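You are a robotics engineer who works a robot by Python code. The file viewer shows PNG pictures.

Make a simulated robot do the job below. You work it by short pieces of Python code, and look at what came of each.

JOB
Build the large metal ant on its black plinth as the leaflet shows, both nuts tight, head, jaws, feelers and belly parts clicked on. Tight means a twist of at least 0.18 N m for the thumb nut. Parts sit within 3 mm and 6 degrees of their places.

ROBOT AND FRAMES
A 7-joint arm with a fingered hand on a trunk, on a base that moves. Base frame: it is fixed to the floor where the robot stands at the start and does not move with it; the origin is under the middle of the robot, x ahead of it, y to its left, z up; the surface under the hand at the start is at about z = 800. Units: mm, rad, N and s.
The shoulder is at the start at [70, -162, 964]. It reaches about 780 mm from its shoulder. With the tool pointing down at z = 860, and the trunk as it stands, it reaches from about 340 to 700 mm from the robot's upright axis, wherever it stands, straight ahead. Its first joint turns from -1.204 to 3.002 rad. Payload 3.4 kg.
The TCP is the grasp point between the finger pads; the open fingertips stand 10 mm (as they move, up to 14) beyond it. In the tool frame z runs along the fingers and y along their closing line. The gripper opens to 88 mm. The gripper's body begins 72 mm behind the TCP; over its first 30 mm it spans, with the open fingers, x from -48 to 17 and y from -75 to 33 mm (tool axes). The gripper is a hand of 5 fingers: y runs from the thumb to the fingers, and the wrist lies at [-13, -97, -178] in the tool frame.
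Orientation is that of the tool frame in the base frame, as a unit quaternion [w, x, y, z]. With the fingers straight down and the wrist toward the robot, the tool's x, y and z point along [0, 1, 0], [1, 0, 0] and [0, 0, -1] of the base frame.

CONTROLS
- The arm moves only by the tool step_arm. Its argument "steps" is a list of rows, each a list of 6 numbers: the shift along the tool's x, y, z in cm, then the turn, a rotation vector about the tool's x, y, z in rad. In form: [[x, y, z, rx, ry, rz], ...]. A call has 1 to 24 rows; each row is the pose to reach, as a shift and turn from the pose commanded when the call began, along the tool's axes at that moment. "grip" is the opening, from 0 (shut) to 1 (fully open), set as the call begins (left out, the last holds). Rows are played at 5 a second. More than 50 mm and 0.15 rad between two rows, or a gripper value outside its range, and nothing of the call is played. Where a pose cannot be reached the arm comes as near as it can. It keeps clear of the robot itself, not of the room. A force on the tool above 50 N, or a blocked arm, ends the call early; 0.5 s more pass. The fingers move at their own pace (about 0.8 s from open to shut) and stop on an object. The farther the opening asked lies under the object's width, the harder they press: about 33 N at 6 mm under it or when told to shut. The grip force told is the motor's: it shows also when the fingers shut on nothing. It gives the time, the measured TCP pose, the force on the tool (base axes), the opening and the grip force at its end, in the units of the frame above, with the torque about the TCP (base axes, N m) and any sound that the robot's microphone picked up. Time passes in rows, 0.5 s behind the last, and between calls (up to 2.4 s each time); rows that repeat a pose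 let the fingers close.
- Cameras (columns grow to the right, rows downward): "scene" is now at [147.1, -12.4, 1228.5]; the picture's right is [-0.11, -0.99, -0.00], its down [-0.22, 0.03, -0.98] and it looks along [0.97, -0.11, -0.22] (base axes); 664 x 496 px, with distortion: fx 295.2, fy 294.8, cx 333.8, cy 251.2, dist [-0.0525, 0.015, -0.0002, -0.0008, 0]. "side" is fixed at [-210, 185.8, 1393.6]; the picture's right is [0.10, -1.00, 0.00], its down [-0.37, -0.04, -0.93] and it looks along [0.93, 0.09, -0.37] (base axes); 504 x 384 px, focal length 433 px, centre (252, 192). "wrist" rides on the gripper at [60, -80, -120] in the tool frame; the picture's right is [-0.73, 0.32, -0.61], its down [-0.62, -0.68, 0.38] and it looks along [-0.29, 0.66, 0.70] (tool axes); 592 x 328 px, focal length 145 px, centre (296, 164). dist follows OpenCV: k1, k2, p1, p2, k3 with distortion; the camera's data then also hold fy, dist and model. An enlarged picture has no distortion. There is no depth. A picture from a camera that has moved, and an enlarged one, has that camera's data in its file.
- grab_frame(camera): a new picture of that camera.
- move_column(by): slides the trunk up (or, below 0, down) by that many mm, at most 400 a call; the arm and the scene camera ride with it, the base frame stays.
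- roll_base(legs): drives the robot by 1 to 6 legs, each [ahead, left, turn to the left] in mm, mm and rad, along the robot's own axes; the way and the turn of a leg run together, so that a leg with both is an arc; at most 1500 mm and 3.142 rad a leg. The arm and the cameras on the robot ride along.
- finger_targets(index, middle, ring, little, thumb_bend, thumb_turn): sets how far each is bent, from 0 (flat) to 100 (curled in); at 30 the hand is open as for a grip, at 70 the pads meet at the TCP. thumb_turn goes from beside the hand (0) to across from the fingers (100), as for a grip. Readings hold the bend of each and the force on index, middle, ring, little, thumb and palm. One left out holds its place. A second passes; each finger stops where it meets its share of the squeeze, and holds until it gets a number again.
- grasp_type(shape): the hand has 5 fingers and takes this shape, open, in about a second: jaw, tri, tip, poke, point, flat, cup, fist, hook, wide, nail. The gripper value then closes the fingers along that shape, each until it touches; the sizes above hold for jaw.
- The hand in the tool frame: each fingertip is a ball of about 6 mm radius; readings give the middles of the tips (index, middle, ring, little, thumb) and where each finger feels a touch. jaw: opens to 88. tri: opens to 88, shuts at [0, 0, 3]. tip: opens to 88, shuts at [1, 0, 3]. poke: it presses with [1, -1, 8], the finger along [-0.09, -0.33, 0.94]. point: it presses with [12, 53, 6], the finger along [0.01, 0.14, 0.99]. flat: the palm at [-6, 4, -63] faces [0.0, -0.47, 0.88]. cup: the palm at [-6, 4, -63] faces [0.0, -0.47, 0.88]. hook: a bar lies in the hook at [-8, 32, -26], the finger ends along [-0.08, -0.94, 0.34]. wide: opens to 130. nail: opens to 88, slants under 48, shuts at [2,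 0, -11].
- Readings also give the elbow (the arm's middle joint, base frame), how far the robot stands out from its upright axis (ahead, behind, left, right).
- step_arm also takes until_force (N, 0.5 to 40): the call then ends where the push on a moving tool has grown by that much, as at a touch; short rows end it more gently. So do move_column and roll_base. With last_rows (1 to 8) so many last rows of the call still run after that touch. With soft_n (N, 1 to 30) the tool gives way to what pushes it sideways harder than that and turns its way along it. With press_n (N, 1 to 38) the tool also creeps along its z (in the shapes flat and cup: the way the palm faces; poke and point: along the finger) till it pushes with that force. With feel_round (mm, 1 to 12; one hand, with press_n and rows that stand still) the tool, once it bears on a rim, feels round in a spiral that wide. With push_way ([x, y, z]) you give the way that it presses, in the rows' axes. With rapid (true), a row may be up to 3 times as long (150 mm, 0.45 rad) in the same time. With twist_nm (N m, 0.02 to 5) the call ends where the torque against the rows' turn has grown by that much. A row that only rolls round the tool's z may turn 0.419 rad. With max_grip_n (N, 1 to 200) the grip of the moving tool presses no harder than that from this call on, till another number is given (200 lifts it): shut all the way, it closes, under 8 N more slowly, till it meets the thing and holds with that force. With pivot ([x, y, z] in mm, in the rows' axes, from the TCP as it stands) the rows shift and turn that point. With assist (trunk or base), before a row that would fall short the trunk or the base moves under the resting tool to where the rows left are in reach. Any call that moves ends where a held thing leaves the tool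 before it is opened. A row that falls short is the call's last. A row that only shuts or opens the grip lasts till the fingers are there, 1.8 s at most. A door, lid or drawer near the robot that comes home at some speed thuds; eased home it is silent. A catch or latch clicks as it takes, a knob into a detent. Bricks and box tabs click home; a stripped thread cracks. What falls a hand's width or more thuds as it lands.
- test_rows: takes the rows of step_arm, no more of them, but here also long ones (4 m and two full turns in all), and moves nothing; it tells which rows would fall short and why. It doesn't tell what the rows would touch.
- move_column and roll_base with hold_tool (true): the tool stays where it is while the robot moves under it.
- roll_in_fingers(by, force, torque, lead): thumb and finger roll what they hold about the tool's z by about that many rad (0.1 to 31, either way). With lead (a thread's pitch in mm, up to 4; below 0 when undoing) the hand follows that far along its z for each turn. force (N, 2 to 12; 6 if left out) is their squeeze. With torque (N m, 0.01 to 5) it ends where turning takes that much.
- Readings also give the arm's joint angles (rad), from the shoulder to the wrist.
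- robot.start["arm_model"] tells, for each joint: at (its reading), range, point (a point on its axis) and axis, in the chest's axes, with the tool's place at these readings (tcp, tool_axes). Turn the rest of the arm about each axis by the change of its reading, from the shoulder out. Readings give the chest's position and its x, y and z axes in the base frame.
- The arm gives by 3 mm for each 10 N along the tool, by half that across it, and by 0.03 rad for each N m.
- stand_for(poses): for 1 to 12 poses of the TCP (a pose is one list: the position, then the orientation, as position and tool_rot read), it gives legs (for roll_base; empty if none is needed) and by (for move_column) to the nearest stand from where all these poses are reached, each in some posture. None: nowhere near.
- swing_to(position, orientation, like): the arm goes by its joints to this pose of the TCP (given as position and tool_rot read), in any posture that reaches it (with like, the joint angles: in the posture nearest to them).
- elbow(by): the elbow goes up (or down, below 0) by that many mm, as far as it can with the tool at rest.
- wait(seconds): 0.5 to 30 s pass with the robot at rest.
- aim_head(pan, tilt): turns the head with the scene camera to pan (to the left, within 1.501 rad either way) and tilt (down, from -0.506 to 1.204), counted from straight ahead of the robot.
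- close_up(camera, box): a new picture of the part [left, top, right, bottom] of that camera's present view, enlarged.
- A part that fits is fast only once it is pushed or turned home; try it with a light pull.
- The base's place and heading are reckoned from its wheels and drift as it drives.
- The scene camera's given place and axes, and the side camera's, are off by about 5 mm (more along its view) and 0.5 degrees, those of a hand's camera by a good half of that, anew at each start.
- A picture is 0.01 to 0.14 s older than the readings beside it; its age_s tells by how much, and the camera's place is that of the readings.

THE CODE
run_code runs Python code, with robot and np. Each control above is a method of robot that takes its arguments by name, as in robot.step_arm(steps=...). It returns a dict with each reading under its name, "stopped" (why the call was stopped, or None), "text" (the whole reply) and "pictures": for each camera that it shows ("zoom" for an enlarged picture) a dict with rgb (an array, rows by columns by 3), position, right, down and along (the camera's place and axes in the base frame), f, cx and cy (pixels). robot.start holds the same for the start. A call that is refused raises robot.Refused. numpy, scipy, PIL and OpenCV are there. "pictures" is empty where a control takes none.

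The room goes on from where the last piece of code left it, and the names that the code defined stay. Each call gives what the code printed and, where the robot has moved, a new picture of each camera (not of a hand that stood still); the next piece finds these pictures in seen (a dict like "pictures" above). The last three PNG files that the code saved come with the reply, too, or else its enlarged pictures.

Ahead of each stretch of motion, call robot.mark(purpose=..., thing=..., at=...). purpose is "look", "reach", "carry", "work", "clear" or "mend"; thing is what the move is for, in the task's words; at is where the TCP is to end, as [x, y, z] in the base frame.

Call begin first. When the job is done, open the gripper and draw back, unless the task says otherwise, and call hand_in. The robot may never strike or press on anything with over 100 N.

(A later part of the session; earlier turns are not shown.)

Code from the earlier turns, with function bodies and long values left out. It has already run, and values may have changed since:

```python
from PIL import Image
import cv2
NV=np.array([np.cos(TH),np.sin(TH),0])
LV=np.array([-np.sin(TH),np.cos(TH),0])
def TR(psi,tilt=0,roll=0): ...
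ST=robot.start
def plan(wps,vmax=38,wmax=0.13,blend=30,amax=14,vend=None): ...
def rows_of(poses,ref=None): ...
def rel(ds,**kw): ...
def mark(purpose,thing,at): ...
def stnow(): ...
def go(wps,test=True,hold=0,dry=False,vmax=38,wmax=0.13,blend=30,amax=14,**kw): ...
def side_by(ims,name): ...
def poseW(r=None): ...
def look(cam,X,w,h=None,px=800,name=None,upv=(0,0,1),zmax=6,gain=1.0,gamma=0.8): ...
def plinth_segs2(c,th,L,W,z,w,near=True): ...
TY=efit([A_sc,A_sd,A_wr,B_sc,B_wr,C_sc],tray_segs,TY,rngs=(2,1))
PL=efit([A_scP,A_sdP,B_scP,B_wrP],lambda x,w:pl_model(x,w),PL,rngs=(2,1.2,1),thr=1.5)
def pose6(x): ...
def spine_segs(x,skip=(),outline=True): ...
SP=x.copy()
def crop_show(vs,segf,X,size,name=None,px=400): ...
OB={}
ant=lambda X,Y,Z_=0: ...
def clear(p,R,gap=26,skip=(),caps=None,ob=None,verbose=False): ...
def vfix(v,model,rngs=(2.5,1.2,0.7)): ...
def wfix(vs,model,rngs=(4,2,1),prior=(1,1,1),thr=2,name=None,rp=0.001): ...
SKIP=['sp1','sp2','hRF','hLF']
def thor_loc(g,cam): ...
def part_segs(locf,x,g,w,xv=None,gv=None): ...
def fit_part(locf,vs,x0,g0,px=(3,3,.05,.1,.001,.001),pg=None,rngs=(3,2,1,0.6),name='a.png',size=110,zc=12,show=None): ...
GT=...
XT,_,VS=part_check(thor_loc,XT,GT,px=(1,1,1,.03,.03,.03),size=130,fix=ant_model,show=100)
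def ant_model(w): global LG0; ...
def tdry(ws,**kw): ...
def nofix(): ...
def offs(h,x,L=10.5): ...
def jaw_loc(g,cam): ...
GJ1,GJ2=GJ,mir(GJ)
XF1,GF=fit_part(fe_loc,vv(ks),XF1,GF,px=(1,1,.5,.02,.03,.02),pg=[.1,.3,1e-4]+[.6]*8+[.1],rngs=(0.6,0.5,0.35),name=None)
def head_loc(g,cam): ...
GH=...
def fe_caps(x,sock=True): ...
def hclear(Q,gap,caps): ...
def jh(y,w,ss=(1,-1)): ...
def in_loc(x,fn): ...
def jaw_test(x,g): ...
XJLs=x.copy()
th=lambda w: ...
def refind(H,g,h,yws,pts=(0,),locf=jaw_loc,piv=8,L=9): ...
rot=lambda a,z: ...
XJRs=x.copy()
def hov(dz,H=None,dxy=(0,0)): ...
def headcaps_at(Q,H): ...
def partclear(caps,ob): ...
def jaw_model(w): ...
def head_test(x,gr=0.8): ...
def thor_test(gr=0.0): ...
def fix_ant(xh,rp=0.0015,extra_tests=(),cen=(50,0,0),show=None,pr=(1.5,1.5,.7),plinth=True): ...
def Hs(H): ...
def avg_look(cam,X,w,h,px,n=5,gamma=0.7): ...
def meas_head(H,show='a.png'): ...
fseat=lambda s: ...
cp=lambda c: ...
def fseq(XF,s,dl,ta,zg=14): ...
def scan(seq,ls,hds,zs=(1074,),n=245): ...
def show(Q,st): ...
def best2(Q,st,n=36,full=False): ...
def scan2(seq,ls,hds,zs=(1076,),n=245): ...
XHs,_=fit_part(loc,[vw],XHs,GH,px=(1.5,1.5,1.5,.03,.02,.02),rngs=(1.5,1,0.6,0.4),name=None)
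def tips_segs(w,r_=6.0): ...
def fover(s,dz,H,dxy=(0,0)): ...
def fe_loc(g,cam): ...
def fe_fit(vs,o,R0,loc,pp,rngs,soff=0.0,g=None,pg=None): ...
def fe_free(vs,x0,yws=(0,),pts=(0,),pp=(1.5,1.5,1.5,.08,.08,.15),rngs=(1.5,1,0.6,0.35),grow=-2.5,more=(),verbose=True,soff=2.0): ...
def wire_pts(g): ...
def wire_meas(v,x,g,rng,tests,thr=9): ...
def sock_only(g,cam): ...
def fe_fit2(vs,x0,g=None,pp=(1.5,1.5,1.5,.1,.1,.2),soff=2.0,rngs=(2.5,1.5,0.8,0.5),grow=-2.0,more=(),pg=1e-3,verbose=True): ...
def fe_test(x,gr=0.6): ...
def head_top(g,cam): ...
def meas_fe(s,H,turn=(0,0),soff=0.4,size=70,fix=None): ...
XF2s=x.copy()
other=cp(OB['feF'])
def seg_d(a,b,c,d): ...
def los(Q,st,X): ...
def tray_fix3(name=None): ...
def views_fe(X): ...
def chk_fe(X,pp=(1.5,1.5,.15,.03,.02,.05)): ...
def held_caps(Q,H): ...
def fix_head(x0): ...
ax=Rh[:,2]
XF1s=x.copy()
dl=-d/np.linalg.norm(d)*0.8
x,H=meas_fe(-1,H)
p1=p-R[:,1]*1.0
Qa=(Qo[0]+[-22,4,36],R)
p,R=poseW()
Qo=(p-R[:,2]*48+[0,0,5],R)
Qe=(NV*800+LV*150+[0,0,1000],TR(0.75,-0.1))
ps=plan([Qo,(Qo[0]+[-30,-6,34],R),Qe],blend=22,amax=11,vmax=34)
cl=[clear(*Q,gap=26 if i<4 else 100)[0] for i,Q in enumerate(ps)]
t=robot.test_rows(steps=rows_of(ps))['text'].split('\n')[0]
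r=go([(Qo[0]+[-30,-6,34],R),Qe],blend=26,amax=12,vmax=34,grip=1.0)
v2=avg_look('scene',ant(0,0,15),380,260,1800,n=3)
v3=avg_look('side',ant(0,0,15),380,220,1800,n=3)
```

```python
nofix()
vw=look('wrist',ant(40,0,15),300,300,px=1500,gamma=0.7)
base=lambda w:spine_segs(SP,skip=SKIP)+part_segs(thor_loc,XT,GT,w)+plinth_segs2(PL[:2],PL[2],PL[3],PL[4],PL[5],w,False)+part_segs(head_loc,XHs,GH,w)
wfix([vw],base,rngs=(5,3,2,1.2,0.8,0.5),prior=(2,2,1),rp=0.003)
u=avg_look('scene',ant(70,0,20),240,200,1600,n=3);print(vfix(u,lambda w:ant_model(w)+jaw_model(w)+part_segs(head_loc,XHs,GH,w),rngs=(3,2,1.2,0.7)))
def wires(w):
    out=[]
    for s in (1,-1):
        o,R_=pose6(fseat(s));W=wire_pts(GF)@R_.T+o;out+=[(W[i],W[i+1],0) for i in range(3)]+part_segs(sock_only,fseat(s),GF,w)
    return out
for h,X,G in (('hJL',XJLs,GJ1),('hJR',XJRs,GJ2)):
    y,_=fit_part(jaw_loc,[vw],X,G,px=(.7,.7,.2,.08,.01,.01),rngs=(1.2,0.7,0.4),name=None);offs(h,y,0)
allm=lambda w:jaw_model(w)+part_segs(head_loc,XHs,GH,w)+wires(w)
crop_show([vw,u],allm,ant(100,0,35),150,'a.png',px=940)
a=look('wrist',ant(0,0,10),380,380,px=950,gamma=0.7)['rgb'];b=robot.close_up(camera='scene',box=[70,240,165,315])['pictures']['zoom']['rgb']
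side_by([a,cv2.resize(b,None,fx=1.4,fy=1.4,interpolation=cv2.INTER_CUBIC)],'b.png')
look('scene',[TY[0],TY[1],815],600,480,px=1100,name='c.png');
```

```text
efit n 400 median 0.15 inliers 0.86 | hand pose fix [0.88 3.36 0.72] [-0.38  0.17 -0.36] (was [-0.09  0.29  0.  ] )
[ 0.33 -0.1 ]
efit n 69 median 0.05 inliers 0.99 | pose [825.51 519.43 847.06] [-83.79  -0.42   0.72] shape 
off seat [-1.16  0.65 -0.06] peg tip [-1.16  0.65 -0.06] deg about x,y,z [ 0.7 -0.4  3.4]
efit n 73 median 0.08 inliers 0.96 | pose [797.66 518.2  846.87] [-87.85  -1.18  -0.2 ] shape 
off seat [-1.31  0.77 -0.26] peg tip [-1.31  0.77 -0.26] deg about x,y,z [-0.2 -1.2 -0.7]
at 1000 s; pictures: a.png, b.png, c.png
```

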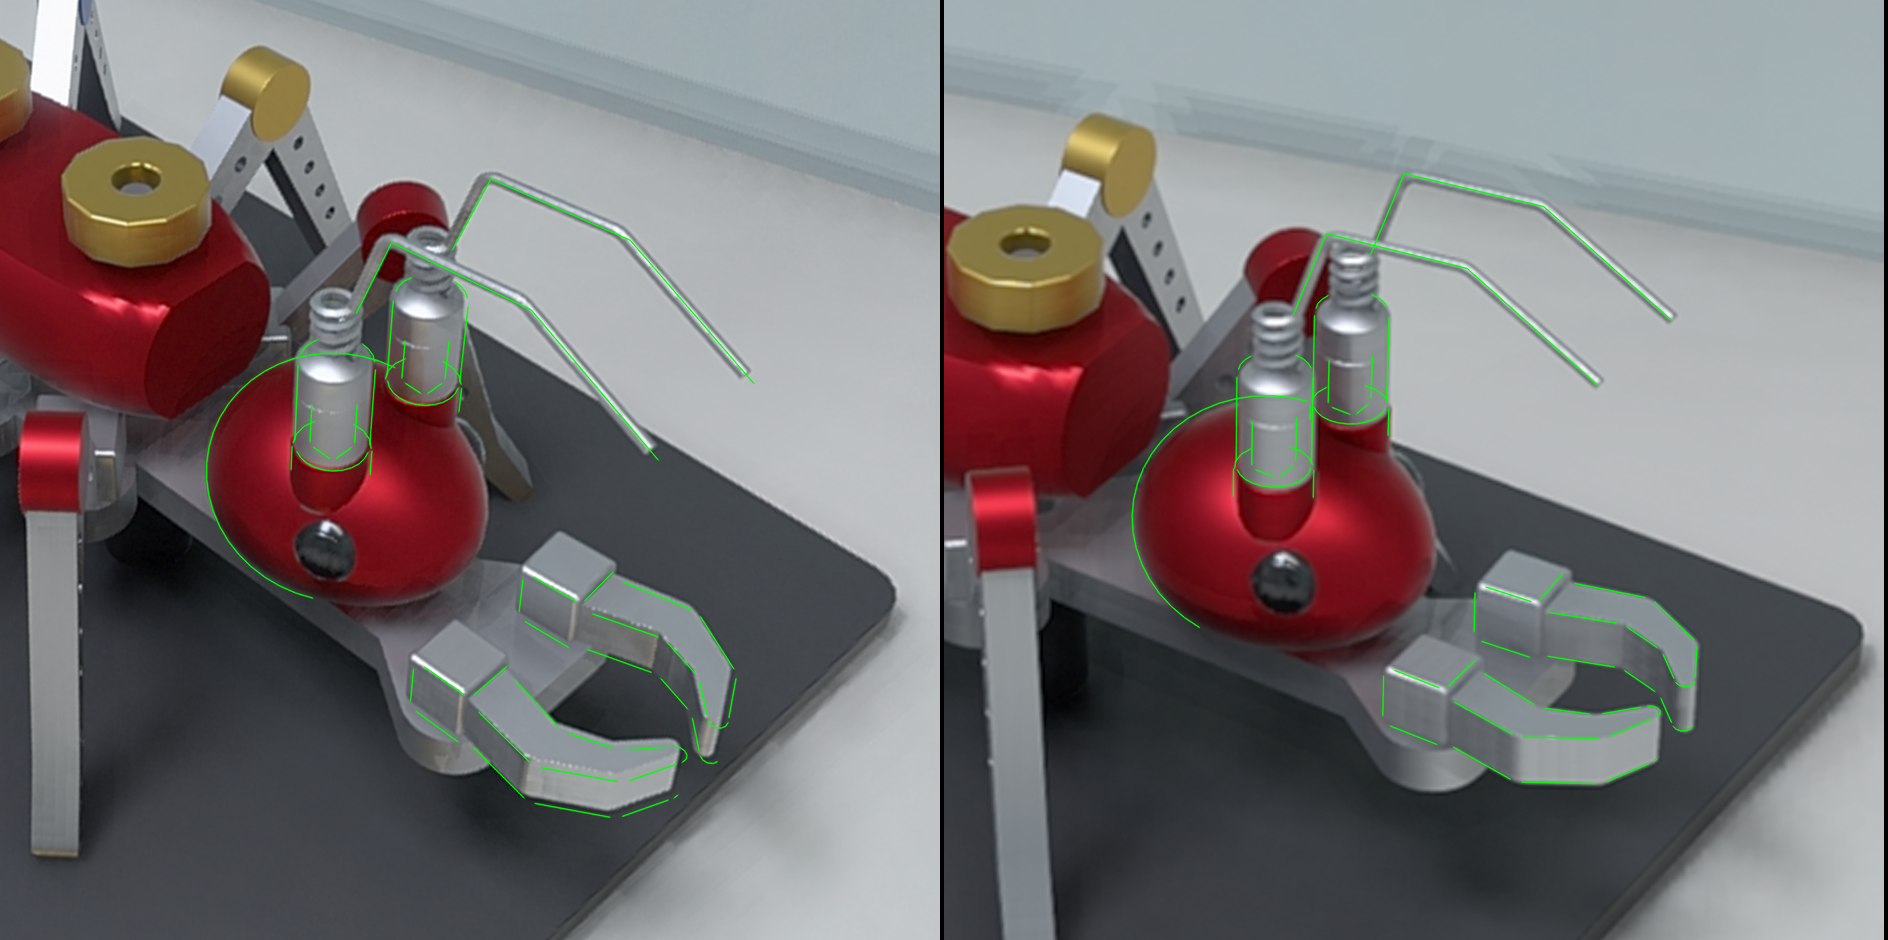

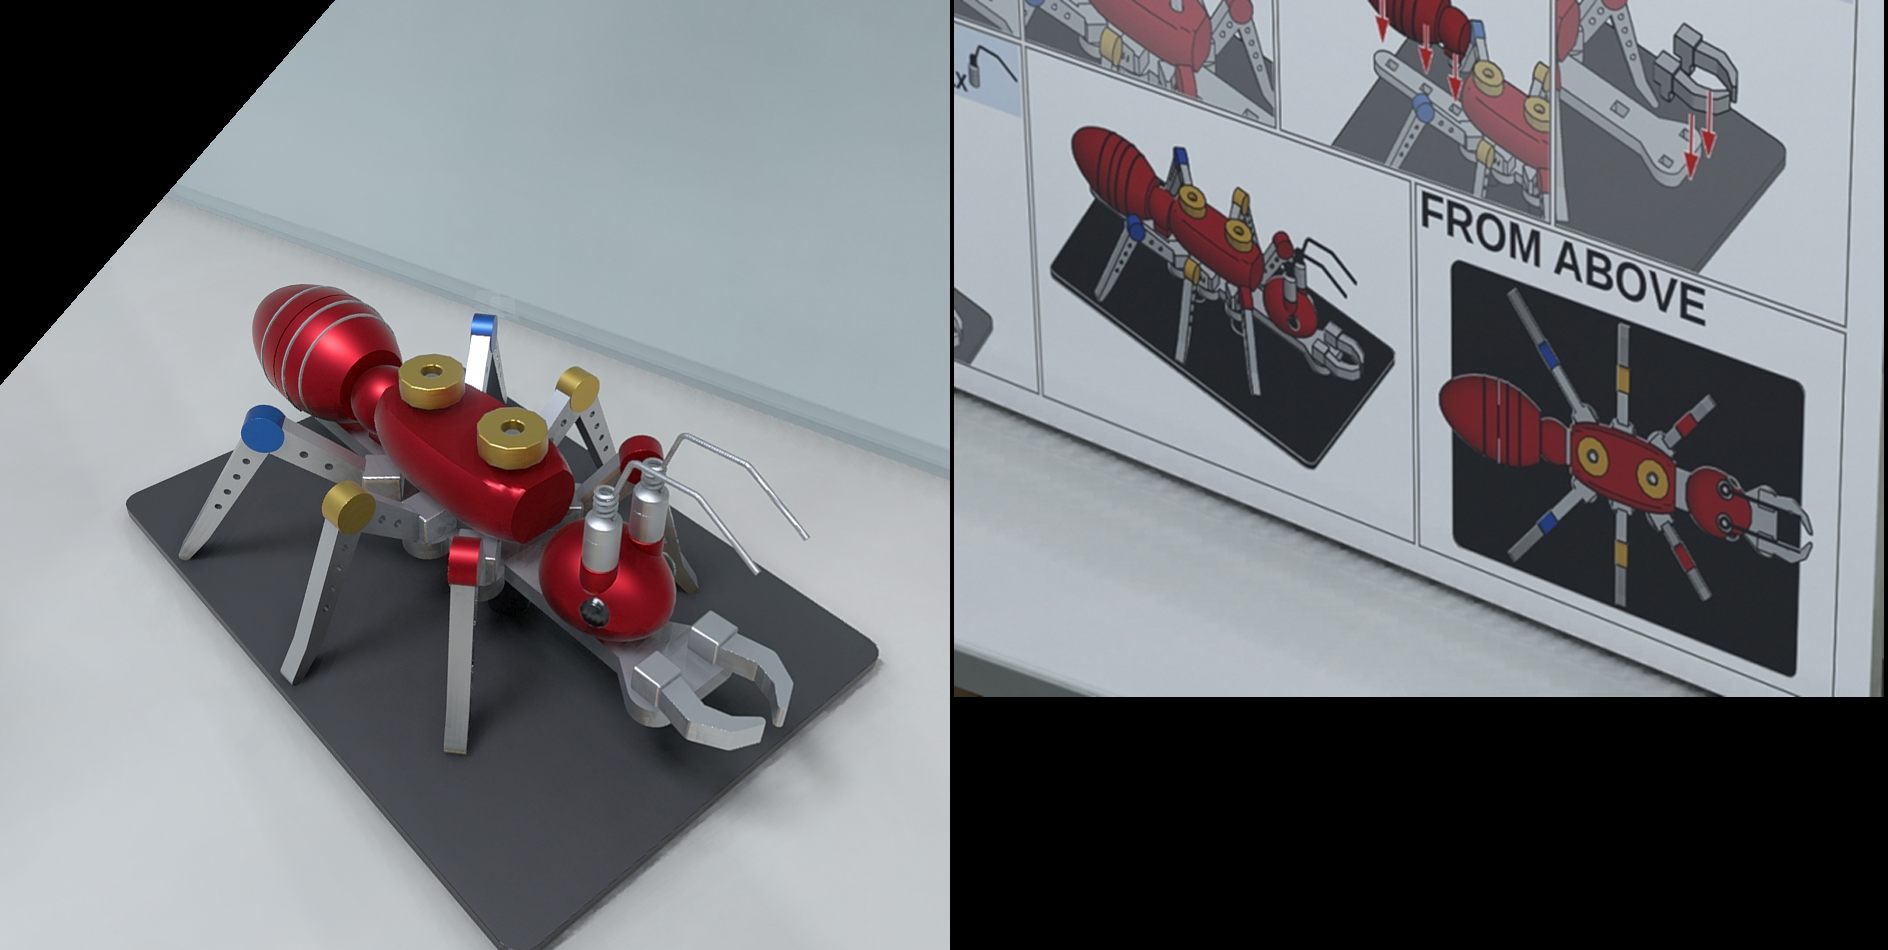

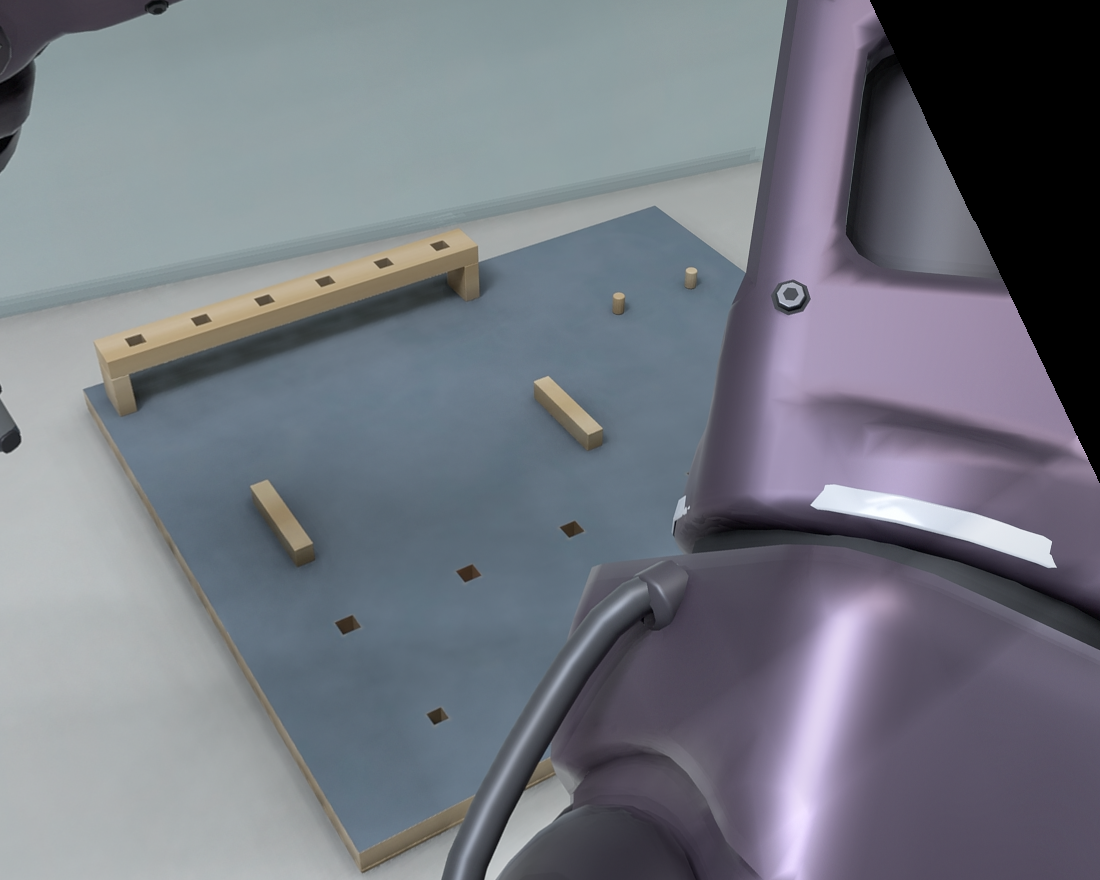

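Request:
hand_in()

```text
Handed in.
```

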